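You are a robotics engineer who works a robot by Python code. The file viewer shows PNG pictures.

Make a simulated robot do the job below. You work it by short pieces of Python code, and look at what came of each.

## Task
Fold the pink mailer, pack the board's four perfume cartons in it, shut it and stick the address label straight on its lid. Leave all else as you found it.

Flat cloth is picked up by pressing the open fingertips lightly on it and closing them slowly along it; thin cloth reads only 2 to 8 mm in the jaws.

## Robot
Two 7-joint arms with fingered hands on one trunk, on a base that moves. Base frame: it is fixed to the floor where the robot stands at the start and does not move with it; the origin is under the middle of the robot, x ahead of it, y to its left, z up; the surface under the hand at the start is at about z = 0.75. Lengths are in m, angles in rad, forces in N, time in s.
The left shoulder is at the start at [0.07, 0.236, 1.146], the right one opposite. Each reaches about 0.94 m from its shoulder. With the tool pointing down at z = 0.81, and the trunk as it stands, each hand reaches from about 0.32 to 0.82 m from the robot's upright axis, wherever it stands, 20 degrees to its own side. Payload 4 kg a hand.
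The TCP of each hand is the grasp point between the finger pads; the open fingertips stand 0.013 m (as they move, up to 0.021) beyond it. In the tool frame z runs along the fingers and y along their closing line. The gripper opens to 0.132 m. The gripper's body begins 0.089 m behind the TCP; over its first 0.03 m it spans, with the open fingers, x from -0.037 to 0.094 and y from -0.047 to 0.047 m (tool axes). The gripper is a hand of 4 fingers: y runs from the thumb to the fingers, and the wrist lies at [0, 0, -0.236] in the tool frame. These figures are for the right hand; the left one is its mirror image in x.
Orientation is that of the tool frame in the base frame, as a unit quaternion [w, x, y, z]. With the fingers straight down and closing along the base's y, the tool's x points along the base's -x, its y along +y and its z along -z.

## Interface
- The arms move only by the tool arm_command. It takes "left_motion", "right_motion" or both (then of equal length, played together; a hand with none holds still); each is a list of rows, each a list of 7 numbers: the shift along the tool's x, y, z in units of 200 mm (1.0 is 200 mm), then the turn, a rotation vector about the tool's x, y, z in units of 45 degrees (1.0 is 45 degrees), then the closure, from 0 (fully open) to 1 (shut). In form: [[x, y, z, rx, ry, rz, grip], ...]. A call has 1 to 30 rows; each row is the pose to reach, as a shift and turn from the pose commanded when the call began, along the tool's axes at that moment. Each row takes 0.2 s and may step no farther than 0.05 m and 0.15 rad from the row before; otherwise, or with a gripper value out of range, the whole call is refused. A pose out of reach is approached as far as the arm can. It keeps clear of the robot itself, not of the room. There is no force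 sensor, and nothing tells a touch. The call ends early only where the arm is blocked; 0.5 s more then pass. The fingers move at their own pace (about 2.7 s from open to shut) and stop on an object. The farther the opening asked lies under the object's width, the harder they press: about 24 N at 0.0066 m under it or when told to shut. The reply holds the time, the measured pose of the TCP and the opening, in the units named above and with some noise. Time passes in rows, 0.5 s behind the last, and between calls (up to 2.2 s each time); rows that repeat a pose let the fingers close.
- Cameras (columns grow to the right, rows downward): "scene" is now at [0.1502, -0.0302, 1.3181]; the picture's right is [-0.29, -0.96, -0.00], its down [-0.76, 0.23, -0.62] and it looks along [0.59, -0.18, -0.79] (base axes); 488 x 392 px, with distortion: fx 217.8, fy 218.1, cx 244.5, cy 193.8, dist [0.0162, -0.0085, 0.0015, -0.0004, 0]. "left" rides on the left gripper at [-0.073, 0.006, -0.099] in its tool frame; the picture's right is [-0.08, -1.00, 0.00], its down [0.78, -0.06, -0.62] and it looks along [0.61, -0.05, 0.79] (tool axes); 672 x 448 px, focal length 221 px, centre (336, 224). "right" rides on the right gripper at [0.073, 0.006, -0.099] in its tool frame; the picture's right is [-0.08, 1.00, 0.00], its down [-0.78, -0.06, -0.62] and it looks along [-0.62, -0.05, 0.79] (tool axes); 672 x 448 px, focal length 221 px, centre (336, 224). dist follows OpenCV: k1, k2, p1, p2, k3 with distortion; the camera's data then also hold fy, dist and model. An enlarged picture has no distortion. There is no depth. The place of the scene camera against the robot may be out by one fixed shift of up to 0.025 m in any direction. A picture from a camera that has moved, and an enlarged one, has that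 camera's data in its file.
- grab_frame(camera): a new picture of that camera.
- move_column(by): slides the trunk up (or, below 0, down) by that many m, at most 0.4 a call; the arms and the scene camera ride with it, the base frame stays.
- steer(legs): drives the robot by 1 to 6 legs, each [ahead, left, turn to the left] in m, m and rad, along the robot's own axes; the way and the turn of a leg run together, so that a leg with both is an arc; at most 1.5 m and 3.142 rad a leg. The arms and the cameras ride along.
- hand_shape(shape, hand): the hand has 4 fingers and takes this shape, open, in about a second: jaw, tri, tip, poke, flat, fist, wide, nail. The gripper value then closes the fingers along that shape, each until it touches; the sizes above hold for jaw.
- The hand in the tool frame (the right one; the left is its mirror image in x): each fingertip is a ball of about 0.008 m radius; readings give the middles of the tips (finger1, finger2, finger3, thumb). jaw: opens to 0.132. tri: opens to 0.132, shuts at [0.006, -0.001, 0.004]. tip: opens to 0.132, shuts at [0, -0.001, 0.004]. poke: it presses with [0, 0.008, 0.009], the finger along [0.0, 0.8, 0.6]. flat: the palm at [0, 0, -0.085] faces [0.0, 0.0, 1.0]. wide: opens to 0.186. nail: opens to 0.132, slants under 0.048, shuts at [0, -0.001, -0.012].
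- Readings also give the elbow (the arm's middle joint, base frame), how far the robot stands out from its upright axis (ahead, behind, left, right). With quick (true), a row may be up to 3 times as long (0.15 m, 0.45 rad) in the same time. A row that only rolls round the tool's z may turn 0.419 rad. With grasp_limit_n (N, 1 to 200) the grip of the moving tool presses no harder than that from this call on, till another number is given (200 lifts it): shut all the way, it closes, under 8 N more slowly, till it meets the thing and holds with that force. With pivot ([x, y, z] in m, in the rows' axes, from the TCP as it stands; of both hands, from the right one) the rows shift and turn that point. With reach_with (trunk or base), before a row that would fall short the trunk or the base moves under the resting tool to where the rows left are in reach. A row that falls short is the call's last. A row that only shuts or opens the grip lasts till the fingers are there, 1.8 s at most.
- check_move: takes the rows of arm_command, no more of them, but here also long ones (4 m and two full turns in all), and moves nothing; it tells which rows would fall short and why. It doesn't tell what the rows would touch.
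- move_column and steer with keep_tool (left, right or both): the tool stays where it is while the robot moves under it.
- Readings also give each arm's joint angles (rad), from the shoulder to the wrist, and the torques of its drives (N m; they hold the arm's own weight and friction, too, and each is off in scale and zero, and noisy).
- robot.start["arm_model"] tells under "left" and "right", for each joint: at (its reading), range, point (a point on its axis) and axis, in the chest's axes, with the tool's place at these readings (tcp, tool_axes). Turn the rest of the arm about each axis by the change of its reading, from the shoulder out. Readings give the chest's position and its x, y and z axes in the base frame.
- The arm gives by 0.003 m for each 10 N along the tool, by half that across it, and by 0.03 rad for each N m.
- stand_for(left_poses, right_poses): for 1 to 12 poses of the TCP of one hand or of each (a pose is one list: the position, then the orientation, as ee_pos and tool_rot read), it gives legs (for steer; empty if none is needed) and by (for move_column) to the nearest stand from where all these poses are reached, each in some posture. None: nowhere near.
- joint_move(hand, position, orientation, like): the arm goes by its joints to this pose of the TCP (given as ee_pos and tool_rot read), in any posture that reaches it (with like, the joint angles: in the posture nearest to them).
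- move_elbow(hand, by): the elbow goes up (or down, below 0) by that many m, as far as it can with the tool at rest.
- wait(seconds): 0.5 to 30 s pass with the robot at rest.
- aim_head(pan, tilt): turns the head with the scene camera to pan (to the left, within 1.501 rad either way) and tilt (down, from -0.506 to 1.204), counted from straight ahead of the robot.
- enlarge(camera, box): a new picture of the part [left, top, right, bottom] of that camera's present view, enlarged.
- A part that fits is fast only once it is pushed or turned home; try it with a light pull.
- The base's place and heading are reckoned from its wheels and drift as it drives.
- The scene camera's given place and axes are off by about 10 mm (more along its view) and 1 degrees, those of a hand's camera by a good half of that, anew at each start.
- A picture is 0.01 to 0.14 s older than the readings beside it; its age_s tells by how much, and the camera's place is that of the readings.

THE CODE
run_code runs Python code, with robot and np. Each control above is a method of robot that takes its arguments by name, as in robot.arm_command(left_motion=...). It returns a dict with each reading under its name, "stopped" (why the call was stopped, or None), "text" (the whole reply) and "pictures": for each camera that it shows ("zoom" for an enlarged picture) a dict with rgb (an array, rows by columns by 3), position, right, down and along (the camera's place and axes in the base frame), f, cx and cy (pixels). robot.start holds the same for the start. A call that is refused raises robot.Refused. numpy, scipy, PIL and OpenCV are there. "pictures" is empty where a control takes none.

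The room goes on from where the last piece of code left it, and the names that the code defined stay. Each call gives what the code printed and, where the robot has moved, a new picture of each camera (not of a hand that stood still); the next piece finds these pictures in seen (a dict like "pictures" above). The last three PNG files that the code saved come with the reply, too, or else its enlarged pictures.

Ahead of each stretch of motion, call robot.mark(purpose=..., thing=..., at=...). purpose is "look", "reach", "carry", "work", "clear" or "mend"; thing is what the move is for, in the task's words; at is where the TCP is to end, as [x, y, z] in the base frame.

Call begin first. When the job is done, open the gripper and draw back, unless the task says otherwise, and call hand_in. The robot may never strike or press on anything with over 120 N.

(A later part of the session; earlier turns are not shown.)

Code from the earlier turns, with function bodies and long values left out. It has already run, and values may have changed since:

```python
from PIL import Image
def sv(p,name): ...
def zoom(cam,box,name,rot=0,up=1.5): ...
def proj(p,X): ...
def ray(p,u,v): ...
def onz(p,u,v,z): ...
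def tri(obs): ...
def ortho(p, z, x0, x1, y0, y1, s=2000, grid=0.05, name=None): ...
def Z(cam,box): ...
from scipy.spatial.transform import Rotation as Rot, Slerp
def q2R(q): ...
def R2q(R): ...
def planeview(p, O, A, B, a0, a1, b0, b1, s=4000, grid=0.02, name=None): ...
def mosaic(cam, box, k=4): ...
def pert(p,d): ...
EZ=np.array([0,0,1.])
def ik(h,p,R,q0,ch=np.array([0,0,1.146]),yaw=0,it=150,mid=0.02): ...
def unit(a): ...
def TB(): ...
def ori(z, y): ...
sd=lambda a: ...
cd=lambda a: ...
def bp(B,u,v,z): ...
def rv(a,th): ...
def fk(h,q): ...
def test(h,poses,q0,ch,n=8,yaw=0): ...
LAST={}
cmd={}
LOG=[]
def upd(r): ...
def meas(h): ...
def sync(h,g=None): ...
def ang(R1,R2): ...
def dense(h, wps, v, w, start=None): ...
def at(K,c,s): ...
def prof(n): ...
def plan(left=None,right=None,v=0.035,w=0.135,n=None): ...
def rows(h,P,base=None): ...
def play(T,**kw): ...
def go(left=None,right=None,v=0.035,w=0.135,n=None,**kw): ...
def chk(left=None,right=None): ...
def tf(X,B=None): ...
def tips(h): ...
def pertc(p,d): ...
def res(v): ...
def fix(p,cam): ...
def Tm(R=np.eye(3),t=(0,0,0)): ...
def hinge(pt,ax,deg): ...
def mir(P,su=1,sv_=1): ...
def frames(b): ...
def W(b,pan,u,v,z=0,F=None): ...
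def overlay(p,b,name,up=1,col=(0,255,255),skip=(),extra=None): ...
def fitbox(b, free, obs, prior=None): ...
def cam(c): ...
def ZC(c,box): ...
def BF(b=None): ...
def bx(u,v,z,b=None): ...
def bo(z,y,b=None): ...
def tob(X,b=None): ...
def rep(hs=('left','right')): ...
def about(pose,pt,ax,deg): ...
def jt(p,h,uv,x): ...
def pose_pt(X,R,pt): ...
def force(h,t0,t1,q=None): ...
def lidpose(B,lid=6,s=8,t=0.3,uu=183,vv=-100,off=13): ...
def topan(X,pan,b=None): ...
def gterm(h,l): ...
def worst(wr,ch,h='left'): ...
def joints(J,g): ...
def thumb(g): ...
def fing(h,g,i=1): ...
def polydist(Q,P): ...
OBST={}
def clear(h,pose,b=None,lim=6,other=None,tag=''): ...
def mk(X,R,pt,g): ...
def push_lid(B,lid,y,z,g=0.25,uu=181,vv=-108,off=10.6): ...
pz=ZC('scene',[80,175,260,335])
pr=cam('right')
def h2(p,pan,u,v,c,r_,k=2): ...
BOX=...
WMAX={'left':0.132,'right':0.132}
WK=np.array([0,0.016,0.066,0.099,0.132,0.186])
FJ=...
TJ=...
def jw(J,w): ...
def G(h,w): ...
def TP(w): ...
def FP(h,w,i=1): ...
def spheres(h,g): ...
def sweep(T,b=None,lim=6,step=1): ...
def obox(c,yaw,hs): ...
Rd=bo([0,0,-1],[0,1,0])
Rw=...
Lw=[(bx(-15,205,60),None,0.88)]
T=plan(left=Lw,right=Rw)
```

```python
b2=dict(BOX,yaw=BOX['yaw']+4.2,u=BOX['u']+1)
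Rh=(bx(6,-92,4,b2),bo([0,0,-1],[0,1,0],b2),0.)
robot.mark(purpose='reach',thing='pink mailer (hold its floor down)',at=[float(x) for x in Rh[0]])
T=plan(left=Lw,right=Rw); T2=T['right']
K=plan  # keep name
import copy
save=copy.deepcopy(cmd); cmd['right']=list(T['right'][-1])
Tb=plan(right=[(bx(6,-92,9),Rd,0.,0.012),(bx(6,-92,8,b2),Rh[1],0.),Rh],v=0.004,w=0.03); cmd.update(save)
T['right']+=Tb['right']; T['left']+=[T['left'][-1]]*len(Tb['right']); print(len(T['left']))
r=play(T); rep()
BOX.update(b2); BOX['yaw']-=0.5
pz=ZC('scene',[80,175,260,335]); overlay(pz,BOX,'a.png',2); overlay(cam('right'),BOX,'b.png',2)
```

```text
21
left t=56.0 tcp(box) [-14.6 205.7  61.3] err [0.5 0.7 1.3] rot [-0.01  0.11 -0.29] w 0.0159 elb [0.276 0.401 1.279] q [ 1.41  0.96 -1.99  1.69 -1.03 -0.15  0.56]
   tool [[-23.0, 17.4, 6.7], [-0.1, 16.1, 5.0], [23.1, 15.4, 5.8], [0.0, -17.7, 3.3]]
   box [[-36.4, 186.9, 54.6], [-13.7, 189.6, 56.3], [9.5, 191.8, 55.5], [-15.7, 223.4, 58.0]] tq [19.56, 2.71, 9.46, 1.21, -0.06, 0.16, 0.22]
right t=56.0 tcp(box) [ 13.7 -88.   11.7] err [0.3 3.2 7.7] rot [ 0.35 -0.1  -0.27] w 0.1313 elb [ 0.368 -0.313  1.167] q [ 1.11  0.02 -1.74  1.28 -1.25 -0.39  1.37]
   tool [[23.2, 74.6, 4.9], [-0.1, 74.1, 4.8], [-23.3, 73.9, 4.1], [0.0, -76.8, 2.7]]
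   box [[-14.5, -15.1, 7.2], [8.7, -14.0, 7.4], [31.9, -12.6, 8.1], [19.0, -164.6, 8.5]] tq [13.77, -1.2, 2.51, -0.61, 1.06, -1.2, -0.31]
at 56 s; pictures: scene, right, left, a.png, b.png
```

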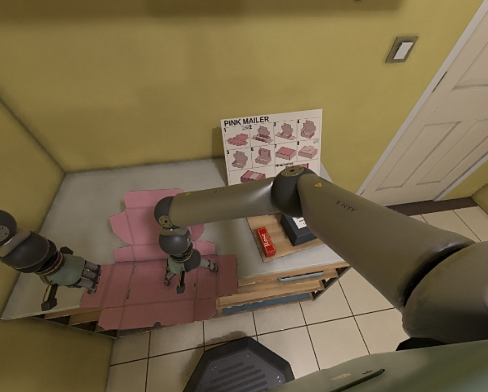

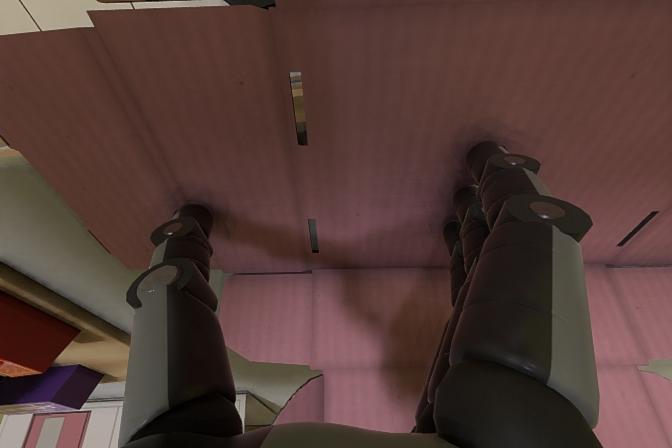

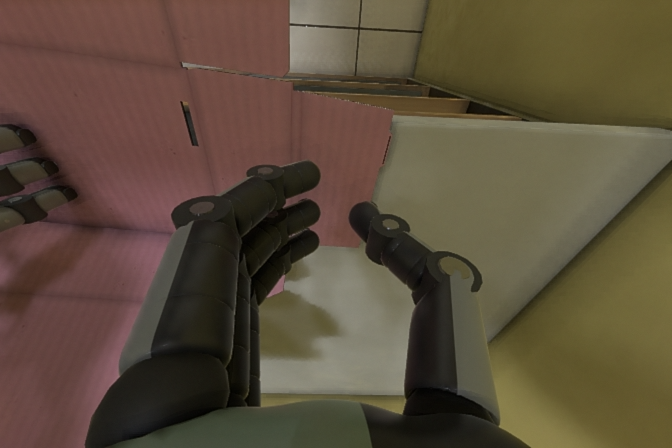

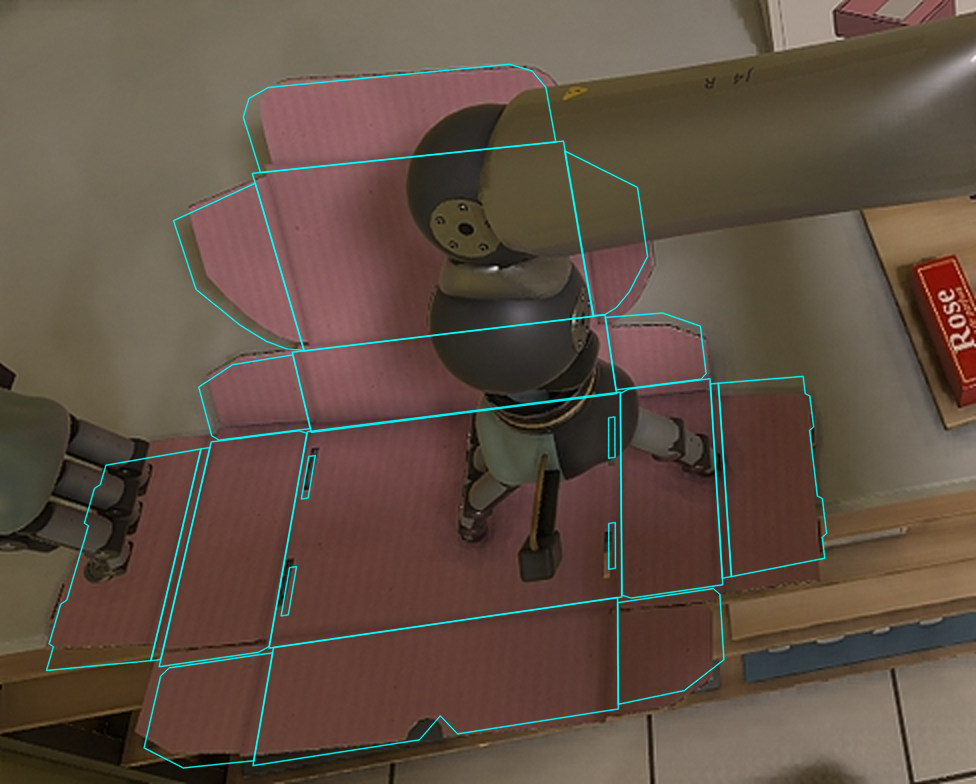

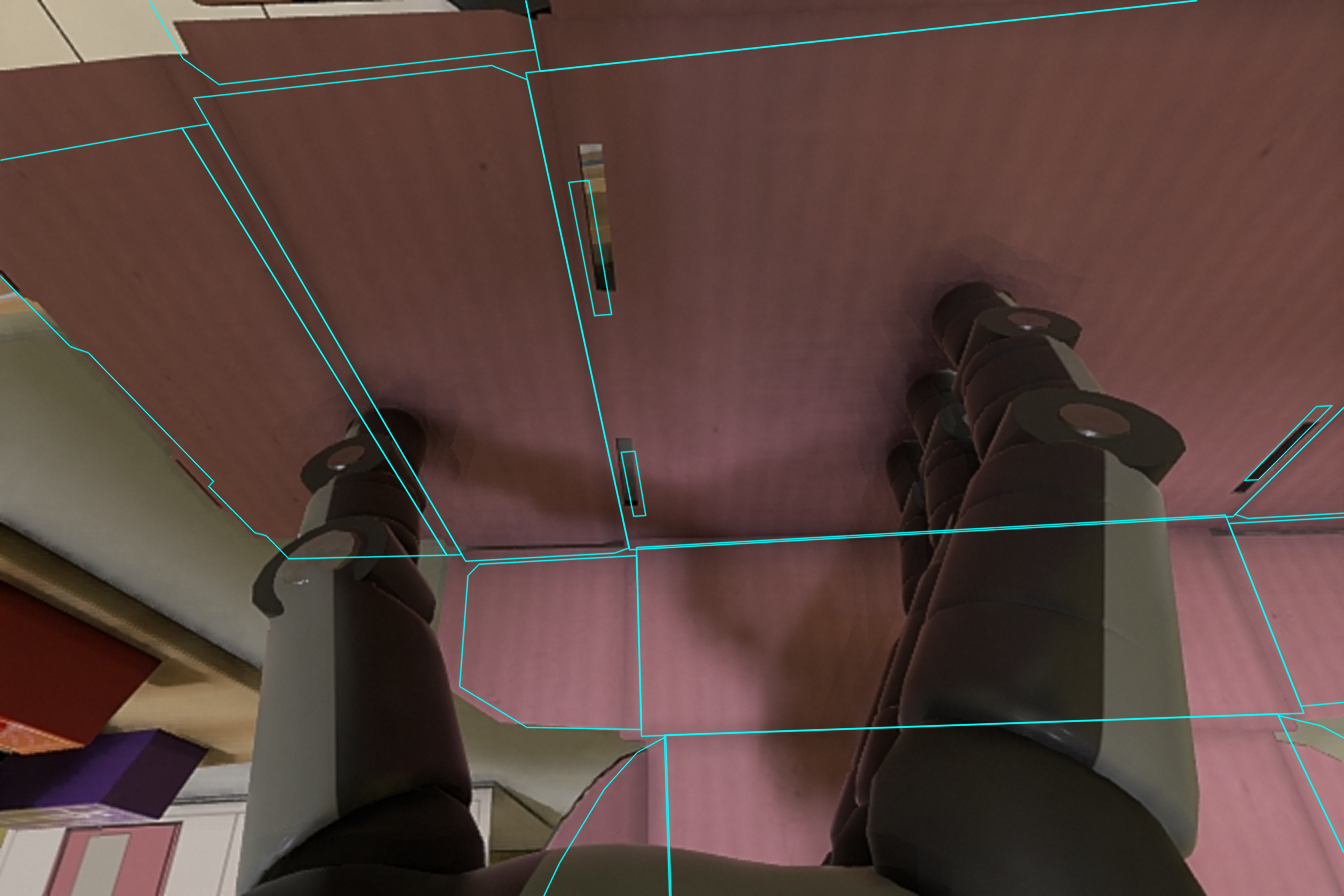

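```python
pl=cam('left'); pr=cam('right')
BOX=fitbox(BOX,['u','v','yaw','z'],[(pl,'base',-51,99.7,180,100),(pl,'base',-22,104,199,146),(pl,'iL',-63.3,239.2,394,111),(pl,'oL',-70.5,172.2,293,82),(pr,'base',-51,-104,289,72),(pr,'base',-22,-99.7,308,145),(pr,'base',22,-104,308,219),(pr,'base',51,-99.7,319,253),(pr,'base',51,99.7,616,246),(pr,'base',22,104,660,210),h2(pz,'F',-132,-11,441,735),h2(pz,'iR',-63.3,-239.2,819,578)])
WMAX['left']=0.186
def push_F(F,z,y,w=0.066,r=50,vv=80,off=10.6):
    b=dict(BOX,F=F); return mk(W(b,'F',-69-r,vv,-off),bo(z,y),TP(w),G('left',w)),b
zF=[.68,-.66,-.3]
seq=[push_F(0,zF,[0,0,1],r=72,vv=100,off=22),push_F(0,zF,[0,0,1],off=16),push_F(20,zF,[0,0,1]),push_F(45,[.7,-.64,-.3],[.1,0,1]),push_F(70,[.7,-.62,-.33],[.3,.1,1]),push_F(95,[.68,-.6,-.4],[.5,.2,1],w=0.08),push_F(122,[.64,-.58,-.5],[.6,.3,.9],w=0.1)]
for p_,b in seq: clear('left',p_,b,tag='L%d'%b['F'],lim=10,other=tuple(cmd['right']))
print(np.degrees(ang(cmd['left'][1],seq[0][0][1])))
chk(left=[s[0] for s in seq])
q=test('left',[('now',*meas('left'))]+[('s',s[0][0],s[0][1]) for s in seq[::3]],LAST['left_joint angles'],LAST['chest position'])
```

```text
{'u': -169.1, 'v': -53.3, 'yaw': -4.6, 'z': 1.2} res [1.1 0.4 3.7 1.8 0.5 1.  0.4 0.7 0.9 1.  1.4 1.2]
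L0 [-134, 94, 21] 
L0 [-112, 74, 27] thT-F:5
L20 [-113, 74, 50] thT-F:0
L45 [-103, 76, 71] thT-F:0
L70 [-80, 82, 84] thT-F:-0
L95 [-49, 86, 94] thT-F:-0
L122 [-12, 91, 93] thT-F:0
82.46380321925196
every row is in reach
left fingertips at the last pose, as now bent (base frame): [[0.441, 0.117, 0.867], [0.451, 0.134, 0.856], [0.463, 0.15, 0.844], [0.426, 0.136, 0.833]]
now       [ 1.27  0.98 -1.78  1.65 -1.12 -0.2   0.5 ] err 0.000 0.00 w0.000 elb [0.26 0.41 1.25]
s         [-0.11  1.16 -1.15  1.57  0.4   0.67  0.67] err 0.000 0.00 w0.000 elb [0.05 0.44 1.16]
s         [-0.08  1.24 -1.14  1.77  0.39  0.52  0.76] err 0.000 0.00 w0.000 elb [0.06 0.46 1.19]
s         [ 0.1   1.25 -0.94  1.85 -0.06  0.22  1.37] err 0.000 0.00 w0.000 elb [0.09 0.46 1.19]
at 56 s; pictures: scene
```

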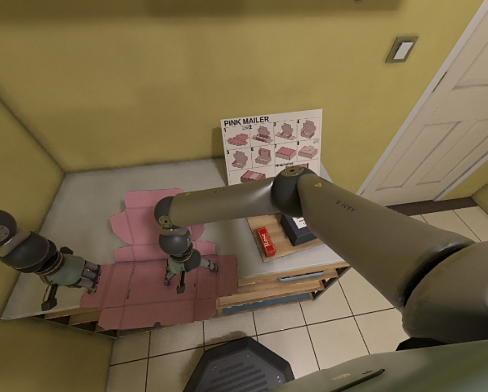

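```python
BOX['z']=0
zF=[.76,-.57,-.3]
seq=[push_F(0,zF,[0,0,1],r=78,vv=100,off=24),push_F(0,zF,[0,0,1],off=15)]
def slerp(R0,R1,t): return Rot.from_rotvec(Rot.from_matrix(R1@R0.T).as_rotvec()*t).as_matrix()@R0
cmd['left'][2]=0.
Lw=[(bx(-120,165,70),slerp(cmd['left'][1],seq[0][0][1],0.6),0.42),seq[0][0],seq[1][0][:3]+(0.016,)]
T=plan(left=Lw); sweep(T,lim=12,step=2)
robot.mark(purpose='reach',thing='pink mailer (under the front wall)',at=[float(x) for x in Lw[-1][0]])
r=upd(robot.hand_shape(shape='wide',hand='left')); print(LAST['left_fingertips'],LAST['left_grip_width'],LAST['left_shape'])
pl=cam('left'); sv(pl,'a.png'); PLw=(pl,meas('left'))
```

```text
L0 [-21, 202, 61] 
L2 [-51, 190, 64] 
L4 [-82, 179, 66] 
L6 [-112, 168, 69] 
L8 [-126, 142, 53] 
L10 [-135, 112, 31] thT-eFL:12
L12 [-130, 87, 21] thT-F:11
L14 [-112, 75, 27] thT-F:4 thm-eFL:11
[[-0.0232, 0.1005, -0.0106], [-0.0001, 0.0969, -0.0083], [0.023, 0.0965, -0.0089], [-0.0001, -0.097, -0.0106]] 0.152 wide
at 57 s; pictures: scene, left, a.png
```

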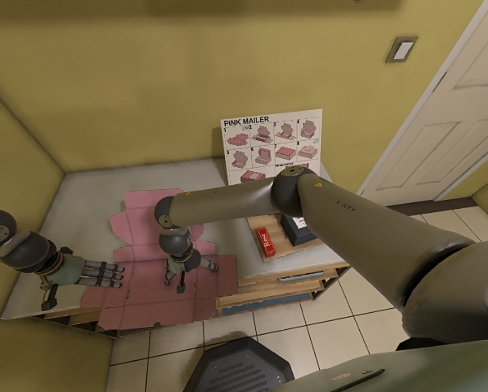

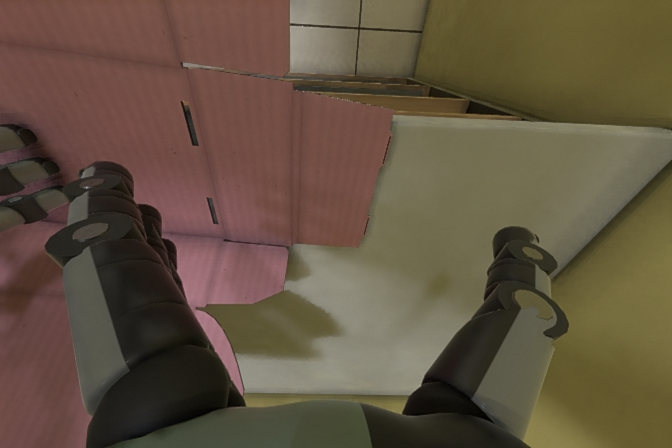

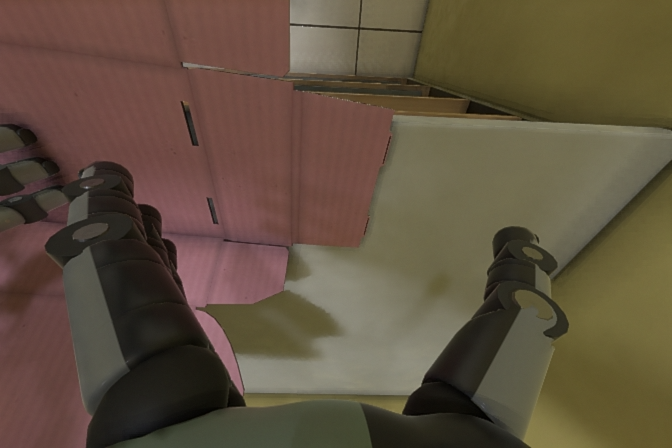

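```python
print('wide thumb',jt(PLw[0],PLw[1],(530,300),-0.012),jt(PLw[0],PLw[1],(532,254),-0.010),'f1',jt(PLw[0],PLw[1],(90,231),-0.0335),jt(PLw[0],PLw[1],(91,183),-0.032))
r=go(left=Lw); rep(['left']); print(LAST['stands out'])
overlay(cam('left'),BOX,'a.png',2)
```

```text
wide thumb [-12.  -66.3 -55.5] [-10.  -87.  -29.9] f1 [-33.5  67.6 -55.4] [-32.   90.9 -28.5]
left t=60.5 tcp(box) [-111.6   77.1   29.4] err [0.3 2.6 2.2] rot [ 0.02  0.28 -0.05] w 0.0666 elb [0.132 0.434 1.159] q [ 0.48  1.11 -2.04  1.61  0.92  0.37  0.92]
   tool [[-22.7, 40.9, 5.2], [-0.1, 39.9, 5.9], [22.8, 39.9, 4.3], [-0.2, -44.4, 3.9]]
   box [[-111.3, 48.6, 66.8], [-97.4, 66.5, 65.6], [-84.9, 85.7, 66.0], [-119.7, 82.8, -14.1]] tq [7.18, 14.02, 3.72, 4.17, 1.62, 0.8, 0.2]
[0.528, 0.288, 0.611, 0.295]
at 60 s; pictures: scene, left, a.png
```

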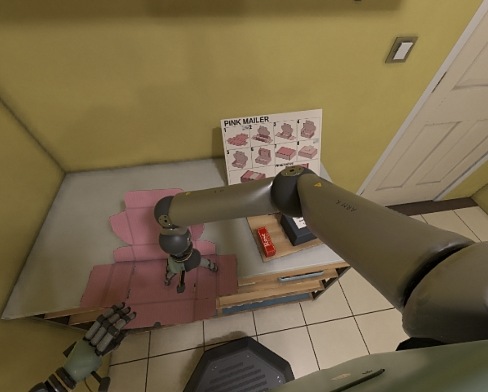

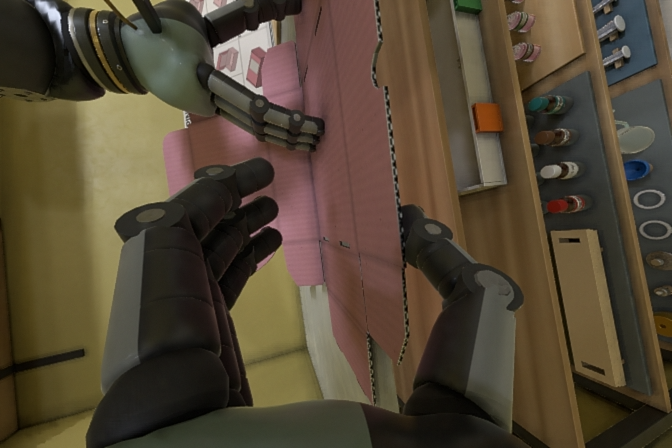

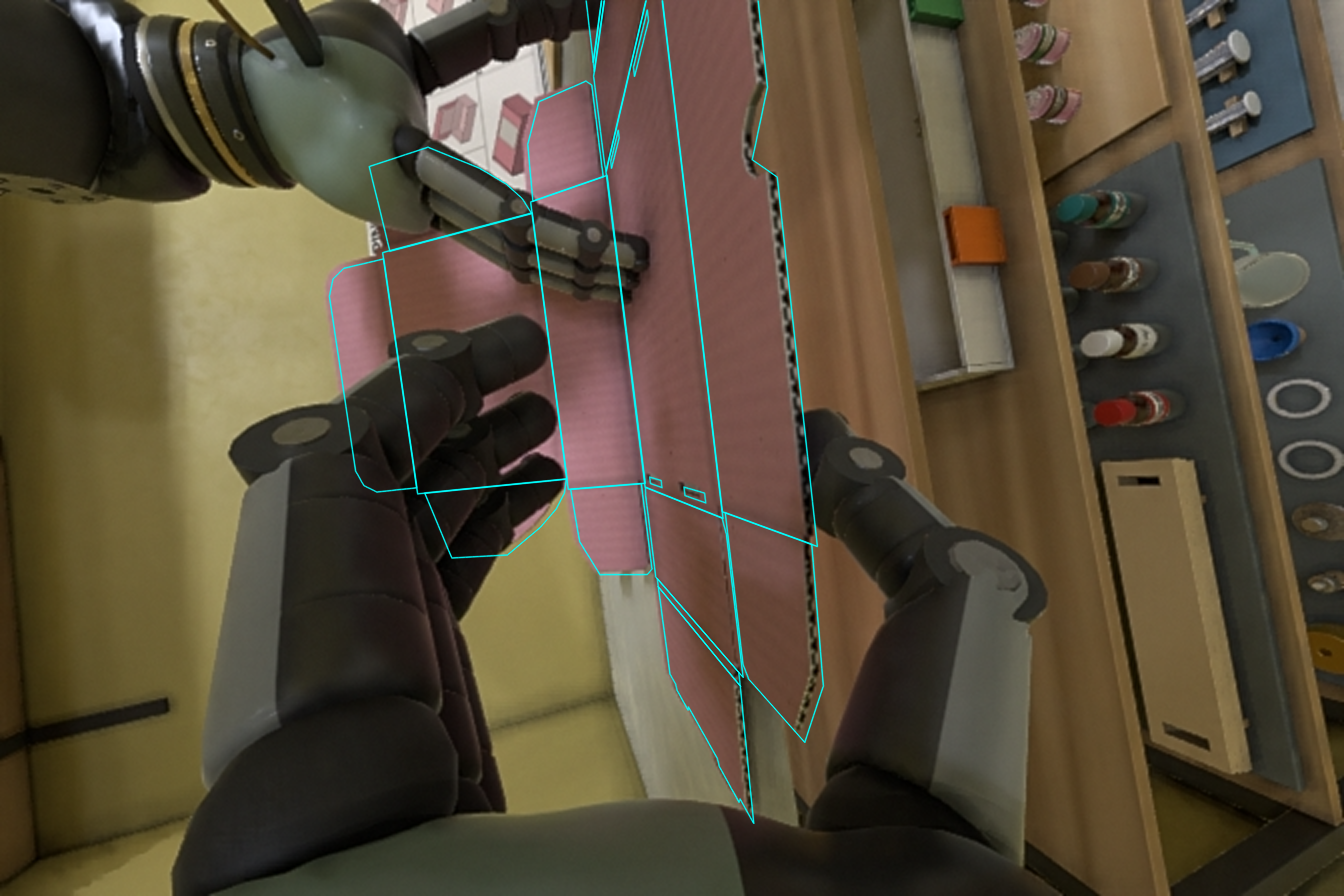

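```python
FJ[5]=[[30,-88],[68,-56],[92,-29],[101,-12]]; TJ[5]=[[-30,-88],[-68,-56],[-90,-31],[-102,-13]]
sync('left')
seq=[push_F(10,zF,[0,0,1],r=49),push_F(27,zF,[0,0,1],r=49),push_F(45,[.76,-.57,-.3],[.1,0,1],r=49),push_F(63,[.75,-.57,-.32],[.22,.07,1],r=49),push_F(82,[.73,-.57,-.37],[.38,.15,1],r=49),push_F(101,[.69,-.58,-.43],[.52,.22,1],r=49),push_F(120,[.64,-.58,-.5],[.6,.3,.9],r=49)]
robot.mark(purpose='work',thing='pink mailer (fold the front wall up)',at=[float(x) for x in seq[-1][0][0]])
r=go(left=[s[0] for s in seq],v=0.012); rep()
BOX['F']=120
def wforce(h,l=None):
    l=l or LAST; g,p,R,P,A=gterm(h,l); return np.round(np.array(l[h+'_joint torques'][4:6])-g[:,0]*[1.05,0.9],2)
print(wforce('left',LOG[-2]),wforce('left'))
overlay(cam('left'),BOX,'a.png',2); overlay(ZC('scene',[60,185,260,345]),BOX,'b.png',2)
```

```text
left t=63.4 tcp(box) [-28.1  85.2  82. ] err [-2.4 -3.2  2.9] rot [-0.01 -0.17 -0.29] w 0.0636 elb [0.148 0.461 1.229] q [ 0.82  1.28 -1.93  1.85  0.3   0.22  1.5 ]
   tool [[-22.9, 41.3, 5.4], [0.0, 40.5, 6.2], [22.7, 40.9, 4.7], [0.6, -40.0, 2.8]]
   box [[-4.2, 69.6, 120.0], [3.7, 87.3, 107.8], [10.8, 106.4, 97.6], [-53.6, 78.3, 51.8]] tq [12.6, 9.73, 9.39, 3.97, 2.2, 0.25, 0.16]
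right t=63.4 tcp(box) [ 13.6 -88.6  11.9] err [1.5 3.4 7.9] rot [ 0.12 -0.11 -0.96] w 0.1316 elb [ 0.367 -0.309  1.167] q [ 1.11  0.02 -1.74  1.26 -1.24 -0.39  1.37]
   tool [[23.1, 74.7, 4.9], [-0.1, 73.7, 5.2], [-23.3, 73.9, 4.1], [-0.3, -75.3, 3.9]]
   box [[-12.9, -15.0, 7.1], [10.3, -15.0, 6.9], [33.5, -13.7, 8.0], [17.4, -163.8, 7.8]] tq [10.95, -2.34, 1.47, 0.57, 0.11, -0.03, -0.58]
[0.24 0.26] [ 0.93 -0.26]
at 63 s; pictures: scene, left, a.png, b.png
```

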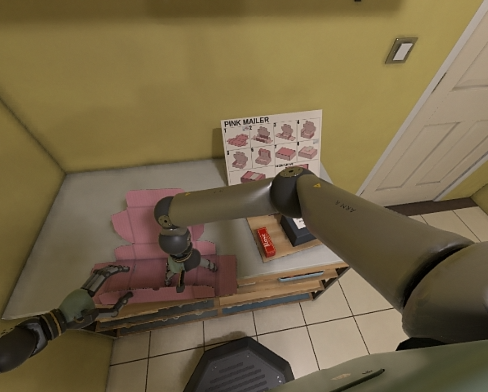

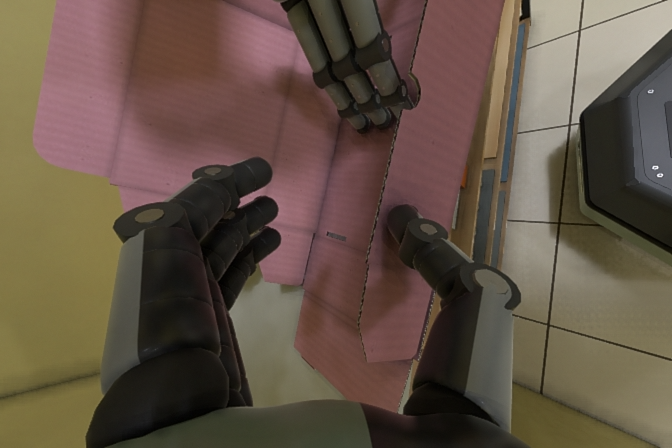

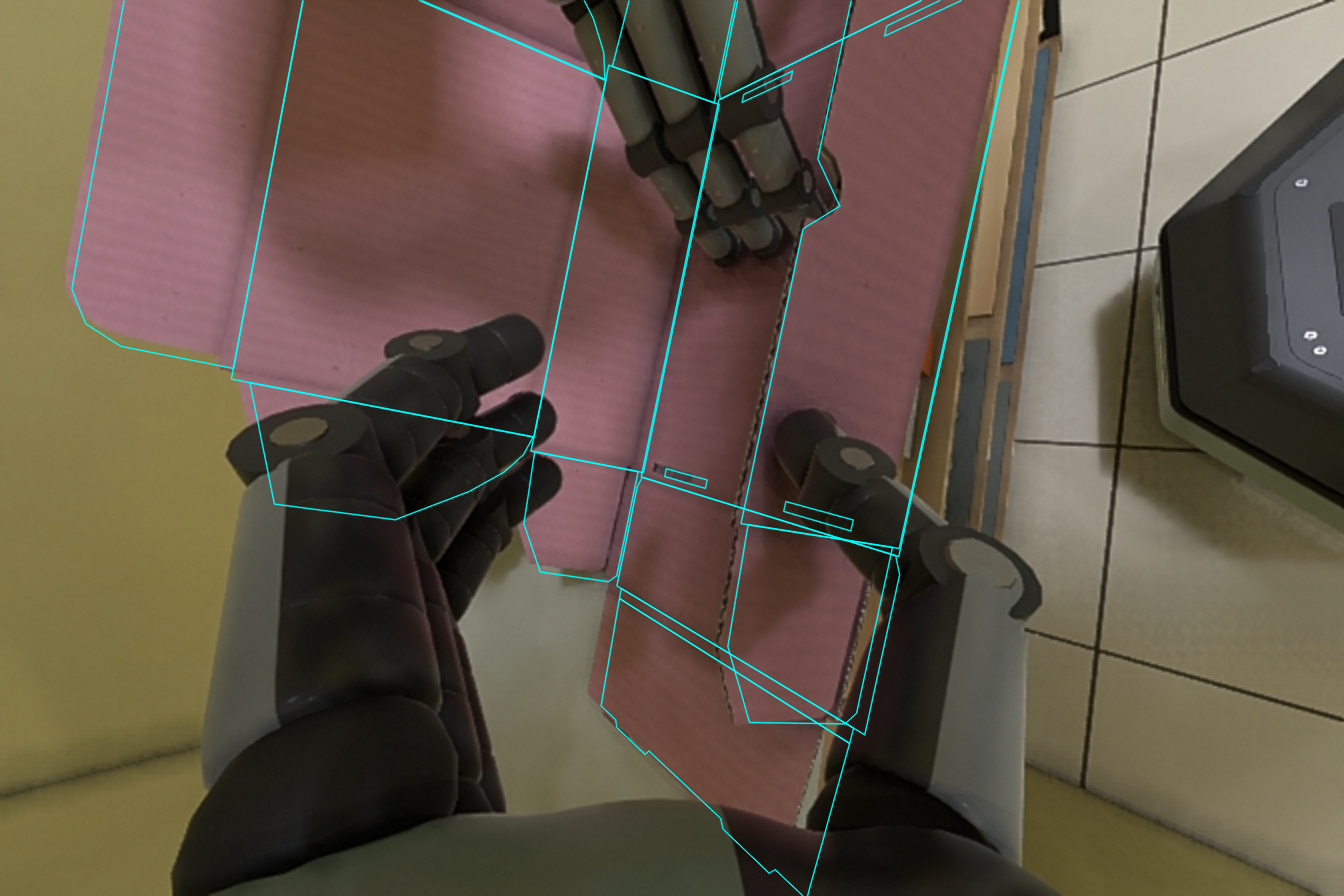

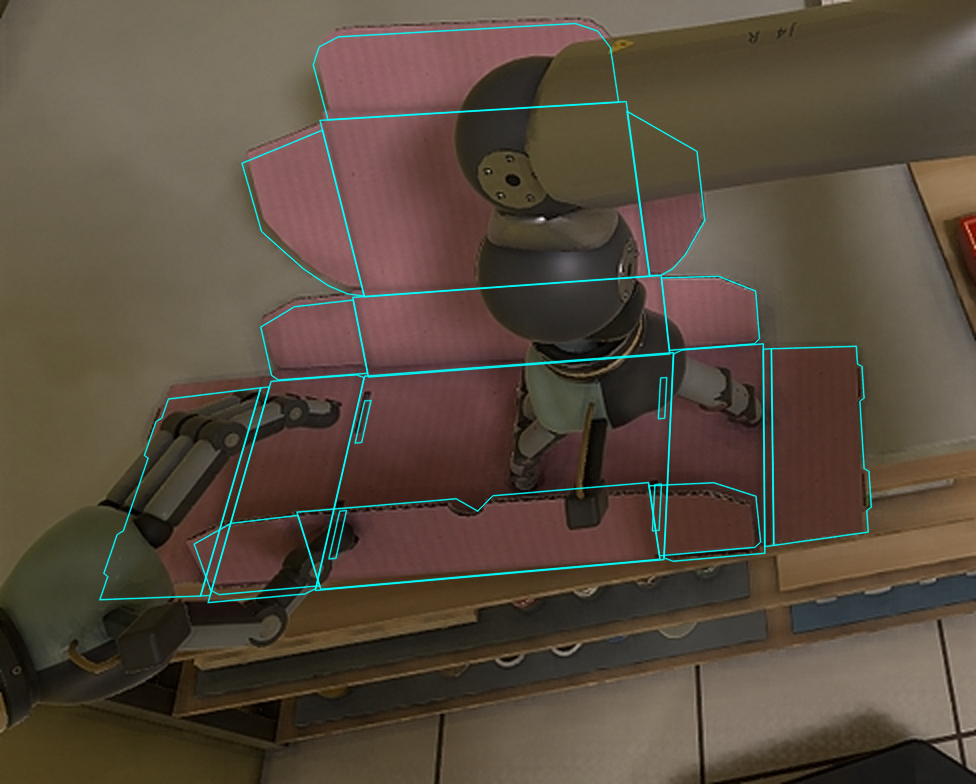

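```python
pl=cam('left'); pz=ZC('scene',[60,185,260,345])
BOX=fitbox(BOX,['u','v','yaw','F'],[(pl,'base',51,99.7,327,232),(pl,'base',22,104,347,242),(pl,'iL',63.3,239.2,295,347),(pl,'eFL',-114,170,369,363),(pl,'eFL',-127.6,145,361,328),(pl,'F',-132,11,400,112),h2(pz,'iL',63.3,239.2,171,386),h2(pz,'iR',63.3,-239.2,857,347),h2(pz,'iR',-63.3,-239.2,866,533),h2(pz,'eFR',-114,-170,756,503),h2(pz,'eFL',-114,170,188,541),h2(pz,'F',-132,-11,481,503)])
print(topan(tips('left')[3],'F'))
s_=push_F(128,[.62,-.58,-.52],[.62,.3,.88],r=47,off=10); clear('left',s_[0],s_[1],lim=10); clear('right',(*meas('right'),0),s_[1],lim=10)
r=go(left=[s_[0]],v=0.005); rep(['left']); print(wforce('left'))
BOX['F']=126
overlay(cam('left'),BOX,'a.png',2)
```

```text
{'u': -164.3, 'v': -52.9, 'yaw': -5.8, 'F': 110.7} res [1.5 0.6 0.5 0.6 1.1 3.4 1.2 0.6 0.9 2.  0.8 2.8]
[-121.39591917   76.31874173  -10.91107068]
 [-19, 88, 74] thT-F:-1
 [11, -89, 12] f1T-base:-1 f2T-base:-1 f3T-base:-1 f1m-F:3 thT-oR:-2 thT-sR:1 thT-iR:6 f1T-table:1 f2T-table:1 f3T-table:1 thT-table:1
left t=64.7 tcp(box) [-20.2  85.   75.9] err [-1.3 -3.3  2.3] rot [-0.21  0.12 -0.37] w 0.066 elb [0.155 0.456 1.23 ] q [ 0.86  1.25 -1.91  1.81  0.22  0.23  1.53]
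   tool [[-22.9, 41.3, 5.4], [0.0, 40.5, 6.2], [22.7, 40.9, 4.7], [0.8, -43.2, 3.6]]
   box [[5.0, 69.4, 113.1], [12.5, 87.1, 100.5], [19.4, 106.1, 90.0], [-48.5, 77.5, 43.9]] tq [12.82, 10.99, 8.46, 3.24, 1.61, -0.12, 0.11]
[ 0.36 -0.62]
at 65 s; pictures: scene, left, a.png
```

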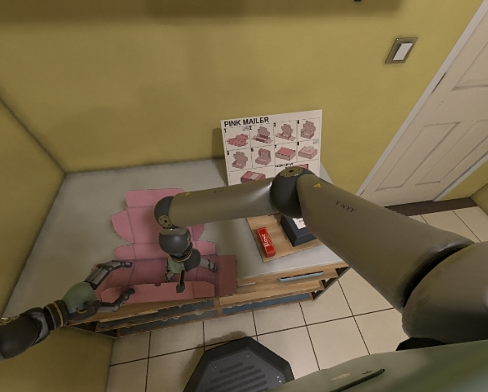

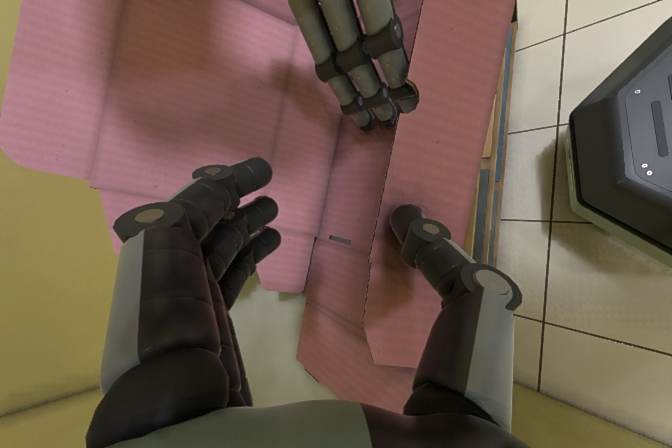

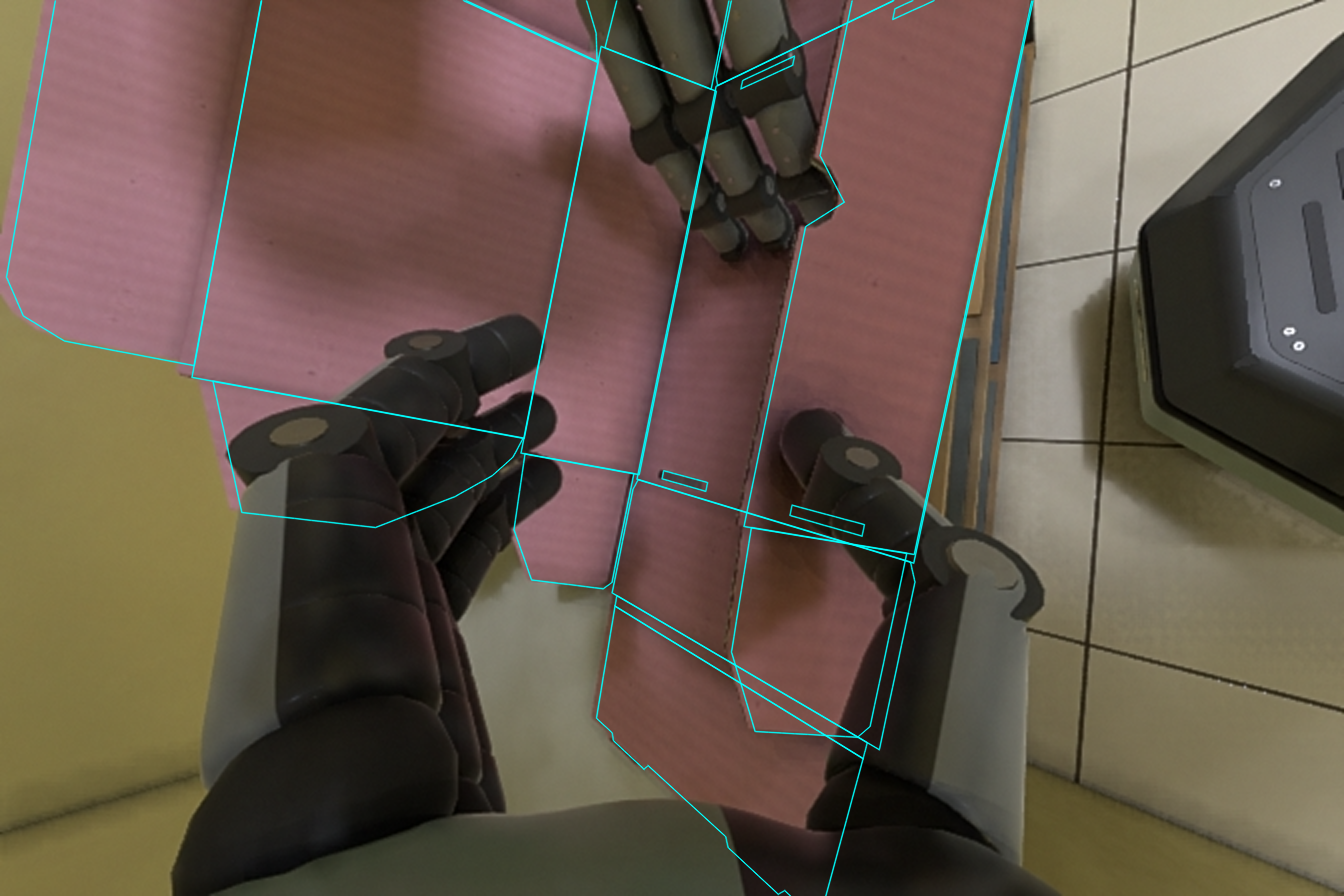

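```python
def endori(side,s,yaw=0,roll=0):
    # hand comes from the left (side=1) or right (side=-1) end; fingers at the back
    z=np.array([sd(yaw)*cd(s),-side*cd(yaw)*cd(s),-sd(s)]); y=np.array([cd(yaw)*cd(roll),side*sd(yaw)*cd(roll),sd(roll)])
    return bo(z,y)
def at_thumb(h,X,R,w): return mk(bx(*X),R,TP(w),G(h,w))
def at_mid(h,X,R,w): return mk(bx(*X),R,np.array([0,0,(TP(w)[2]+FP(h,w)[2])/2]),G(h,w))
E=[(at_thumb('left',(-66,92,46),endori(1,27,38,38),0.10),dict(F=106)),
   (at_thumb('left',(-83,118,43),endori(1,24,24,20),0.15),dict(F=86)),
   (at_thumb('left',(-85,143,42),endori(1,22,12,5),0.186),dict(F=84)),
   (at_thumb('left',(-85,149,42),endori(1,22,0,0),0.186),dict(F=84))]
for p_,d_ in E: clear('left',p_,dict(BOX,**d_),lim=12,other=tuple(cmd['right'])); print('    wrist',np.round(tf(p_[0]-0.236*p_[1][:,2])*1000),worst(p_[0]-0.236*p_[1][:,2],LAST['chest position']))
T=plan(left=[e[0] for e in E],v=0.02); sweep(T,dict(BOX,F=60),lim=6,step=1)
chk(left=[e[0] for e in E])
```

```text
[-20, 113, 78] thT-F:0 thT-eFL:7
    wrist [-285.  239.  186.] (np.float64(0.531), 0.466)
 [-5, 140, 67] thT-F:7 thm-eFL:-2
    wrist [-222.  291.  163.] (np.float64(0.605), 0.442)
 [18, 149, 45] thd-eFL:-8
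    wrist [-155.  311.  133.] (np.float64(0.672), 0.38)
 [17, 137, 37] thd-eFL:-9 f2d-eBL:3 f3m-eBL:3 f1T-dL:4
    wrist [-111.  299.  126.] (np.float64(0.698), 0.297)
L0 [-19, 93, 74] thm-F:-3 thm-eFL:-4
L1 [-20, 102, 76] thm-F:2 thm-eFL:-1
L2 [-20, 111, 78] thm-F:5 thm-eFL:2
L3 [-17, 119, 76] thm-eFL:5
L4 [-13, 125, 73] thd-eFL:5
L5 [-9, 132, 70] thT-F:4 thd-eFL:4
L6 [-5, 139, 67] thT-F:6 thT-eFL:0
L7 [2, 143, 60] thT-eFL:-2
L8 [10, 146, 52] thT-eFL:-3
L9 [18, 149, 44] thT-eFL:-2
L10 [17, 141, 40] thT-eFL:-3
L11 [17, 137, 37] thT-eFL:-2 f2d-eBL:3 f3m-eBL:3 f1T-dL:4
every row is in reach
left fingertips at the last pose, as now bent (base frame): [[0.52, 0.152, 0.809], [0.521, 0.159, 0.788], [0.523, 0.169, 0.767], [0.439, 0.179, 0.788]]
at 65 s; pictures: scene
```

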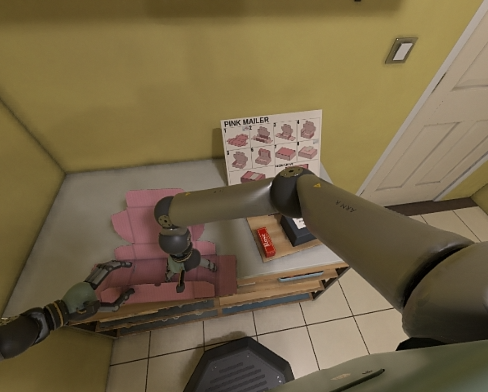

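```python
GR={'left':0.058,'right':0.075}
def dense(h,wps,v,w,start=None):
    K=[tuple(start or cmd[h])]; c=[0.]
    for wp in wps:
        p,R,g=wp[:3]; vv=wp[3] if len(wp)>3 else v
        p0,R0,g0=K[-1]
        p=p0 if p is None else np.asarray(p,float); R=R0 if R is None else R; g=g0 if g is None else g
        c.append(c[-1]+max(np.linalg.norm(p-p0)/vv,ang(R0,R)/w,abs(g-g0)*WMAX[h]/0.0102,1e-3)); K.append((p,R,g))
    return K,np.array(c)
Lw=[E[0][0],at_thumb('left',(-84,116,43),endori(1,26,25,19),0.155),at_thumb('left',(-87,141,42),endori(1,25,11,3),0.186)]
robot.mark(purpose='reach',thing='pink mailer (both left ears)',at=[float(x) for x in Lw[-1][0]])
r=go(left=Lw,v=0.02); rep(['left']); print(LAST['stands out'])
BOX['F']=75
overlay(cam('left'),BOX,'a.png',2); overlay(ZC('scene',[60,185,260,345]),BOX,'b.png',2)
```

```text
left t=67.8 tcp(box) [ 14.9 143.8  42.3] err [-1.1 -3.   1.4] rot [-0.08  0.31 -0.29] w 0.1271 elb [0.26  0.374 1.178] q [ 0.98  0.84 -1.94  0.91 -0.2   1.22  2.06]
   tool [[-22.8, 72.9, 4.8], [-0.3, 72.3, 4.9], [23.0, 68.7, 6.7], [0.7, -76.6, 1.9]]
   box [[88.4, 142.0, 63.7], [87.0, 151.3, 43.2], [82.9, 158.9, 21.2], [-60.3, 129.7, 38.0]] tq [20.77, 7.7, 7.81, -1.06, 1.24, -0.44, 0.08]
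[0.575, 0.288, 0.555, 0.295]
at 69 s; pictures: scene, left, a.png, b.png
```

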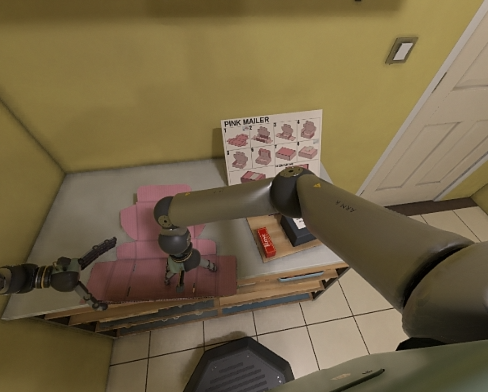

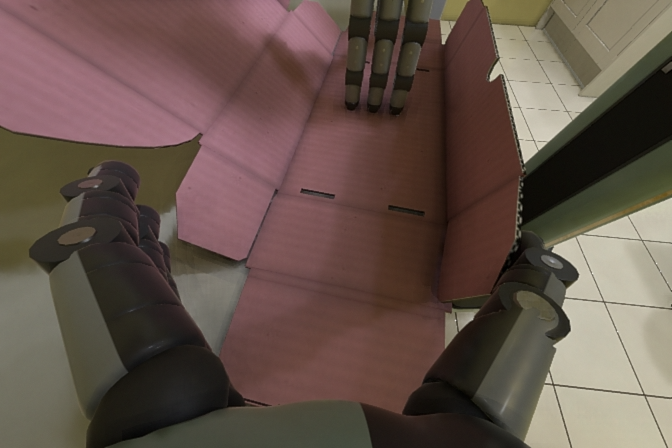

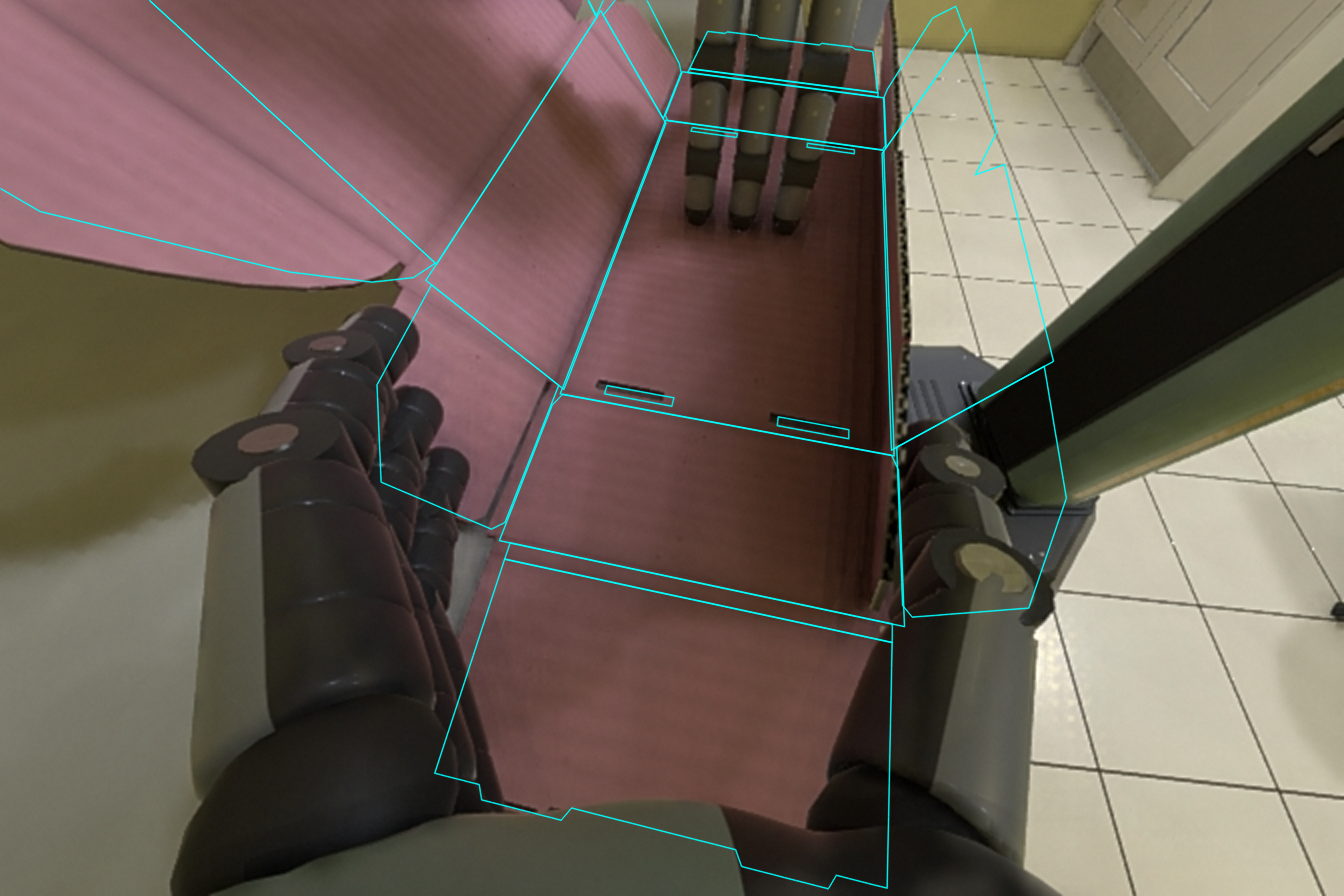

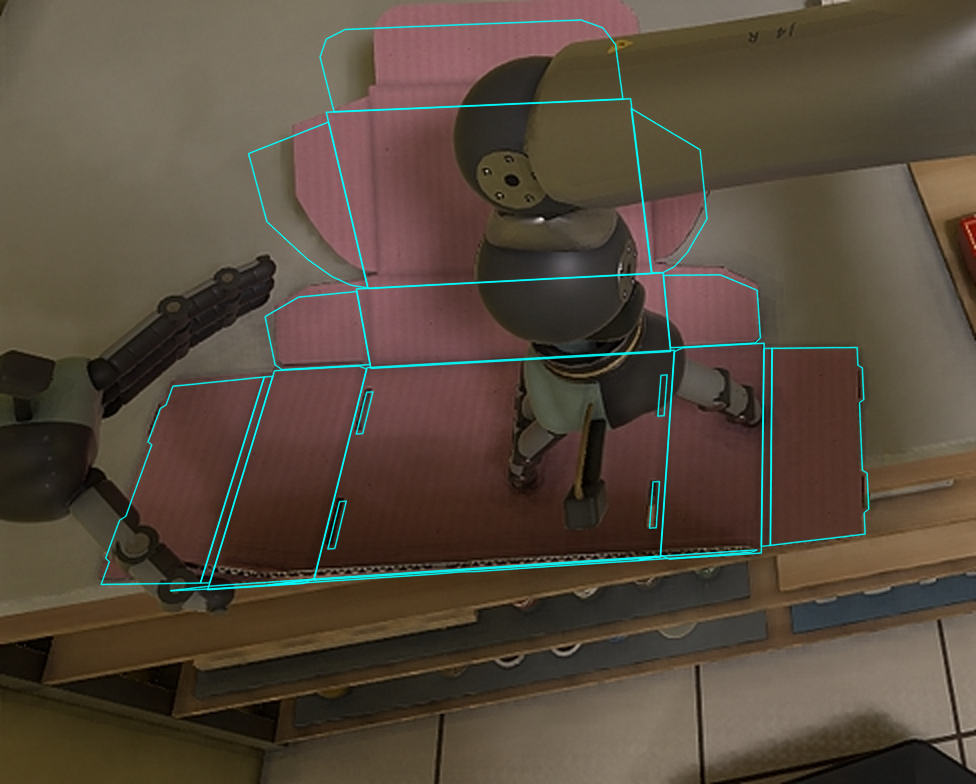

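```python
pl=cam('left'); pz=ZC('scene',[60,175,260,335])
im=overlay(pz,BOX,None,2); sv(pz,'b.png'); Image.open('b.png').resize((976,784),Image.LANCZOS).save('b.png')
BOX=fitbox(BOX,['u','v','yaw','F','B','lid','eFL','eBL'],[(pl,'base',51,99.7,301,188),(pl,'base',22,104,335,199),(pl,'base',-22,99.7,388,205),(pl,'base',-51,104,424,216),(pl,'eBL',114,170,178,237),(pl,'eBL',127.6,145,176,192),(pl,'eBL',72,166,247,257),(pl,'B',131.5,105.3,199,141),(pl,'F',-132,11,503,76),(pl,'F',-132,105.3,521,172),(pl,'dL',189,151.5,60,145),(pl,'oL',70.5,172.2,246,265),(pl,'F',-132,-105.3,487,8)],prior={'eFL':0.3,'eBL':0.3,'lid':0.3})
overlay(pl,BOX,'a.png',2); overlay(pz,BOX,'c.png',2)
print(jt(pl,'left',(535,303),-0.012),jt(pl,'left',(551,262),-0.010),'f1',jt(pl,'left',(75,236),-0.0335),jt(pl,'left',(88,184),-0.032))
```

```text
{'u': -164.3, 'v': -55.0, 'yaw': -7.4, 'F': 79.5, 'B': 36.4, 'lid': -9.8, 'eFL': 0.0, 'eBL': -2.7} res [ 1.2  1.   0.2  0.8  1.8  1.3  2.3  4.   1.9  2.5 17.9  1.8  2.8]
[-12.  -66.9 -54.8] [-10.  -91.3 -32.7] f1 [-33.5  70.9 -55.6] [-32.   93.3 -27. ]
at 69 s; pictures: b.png, a.png, c.png
```

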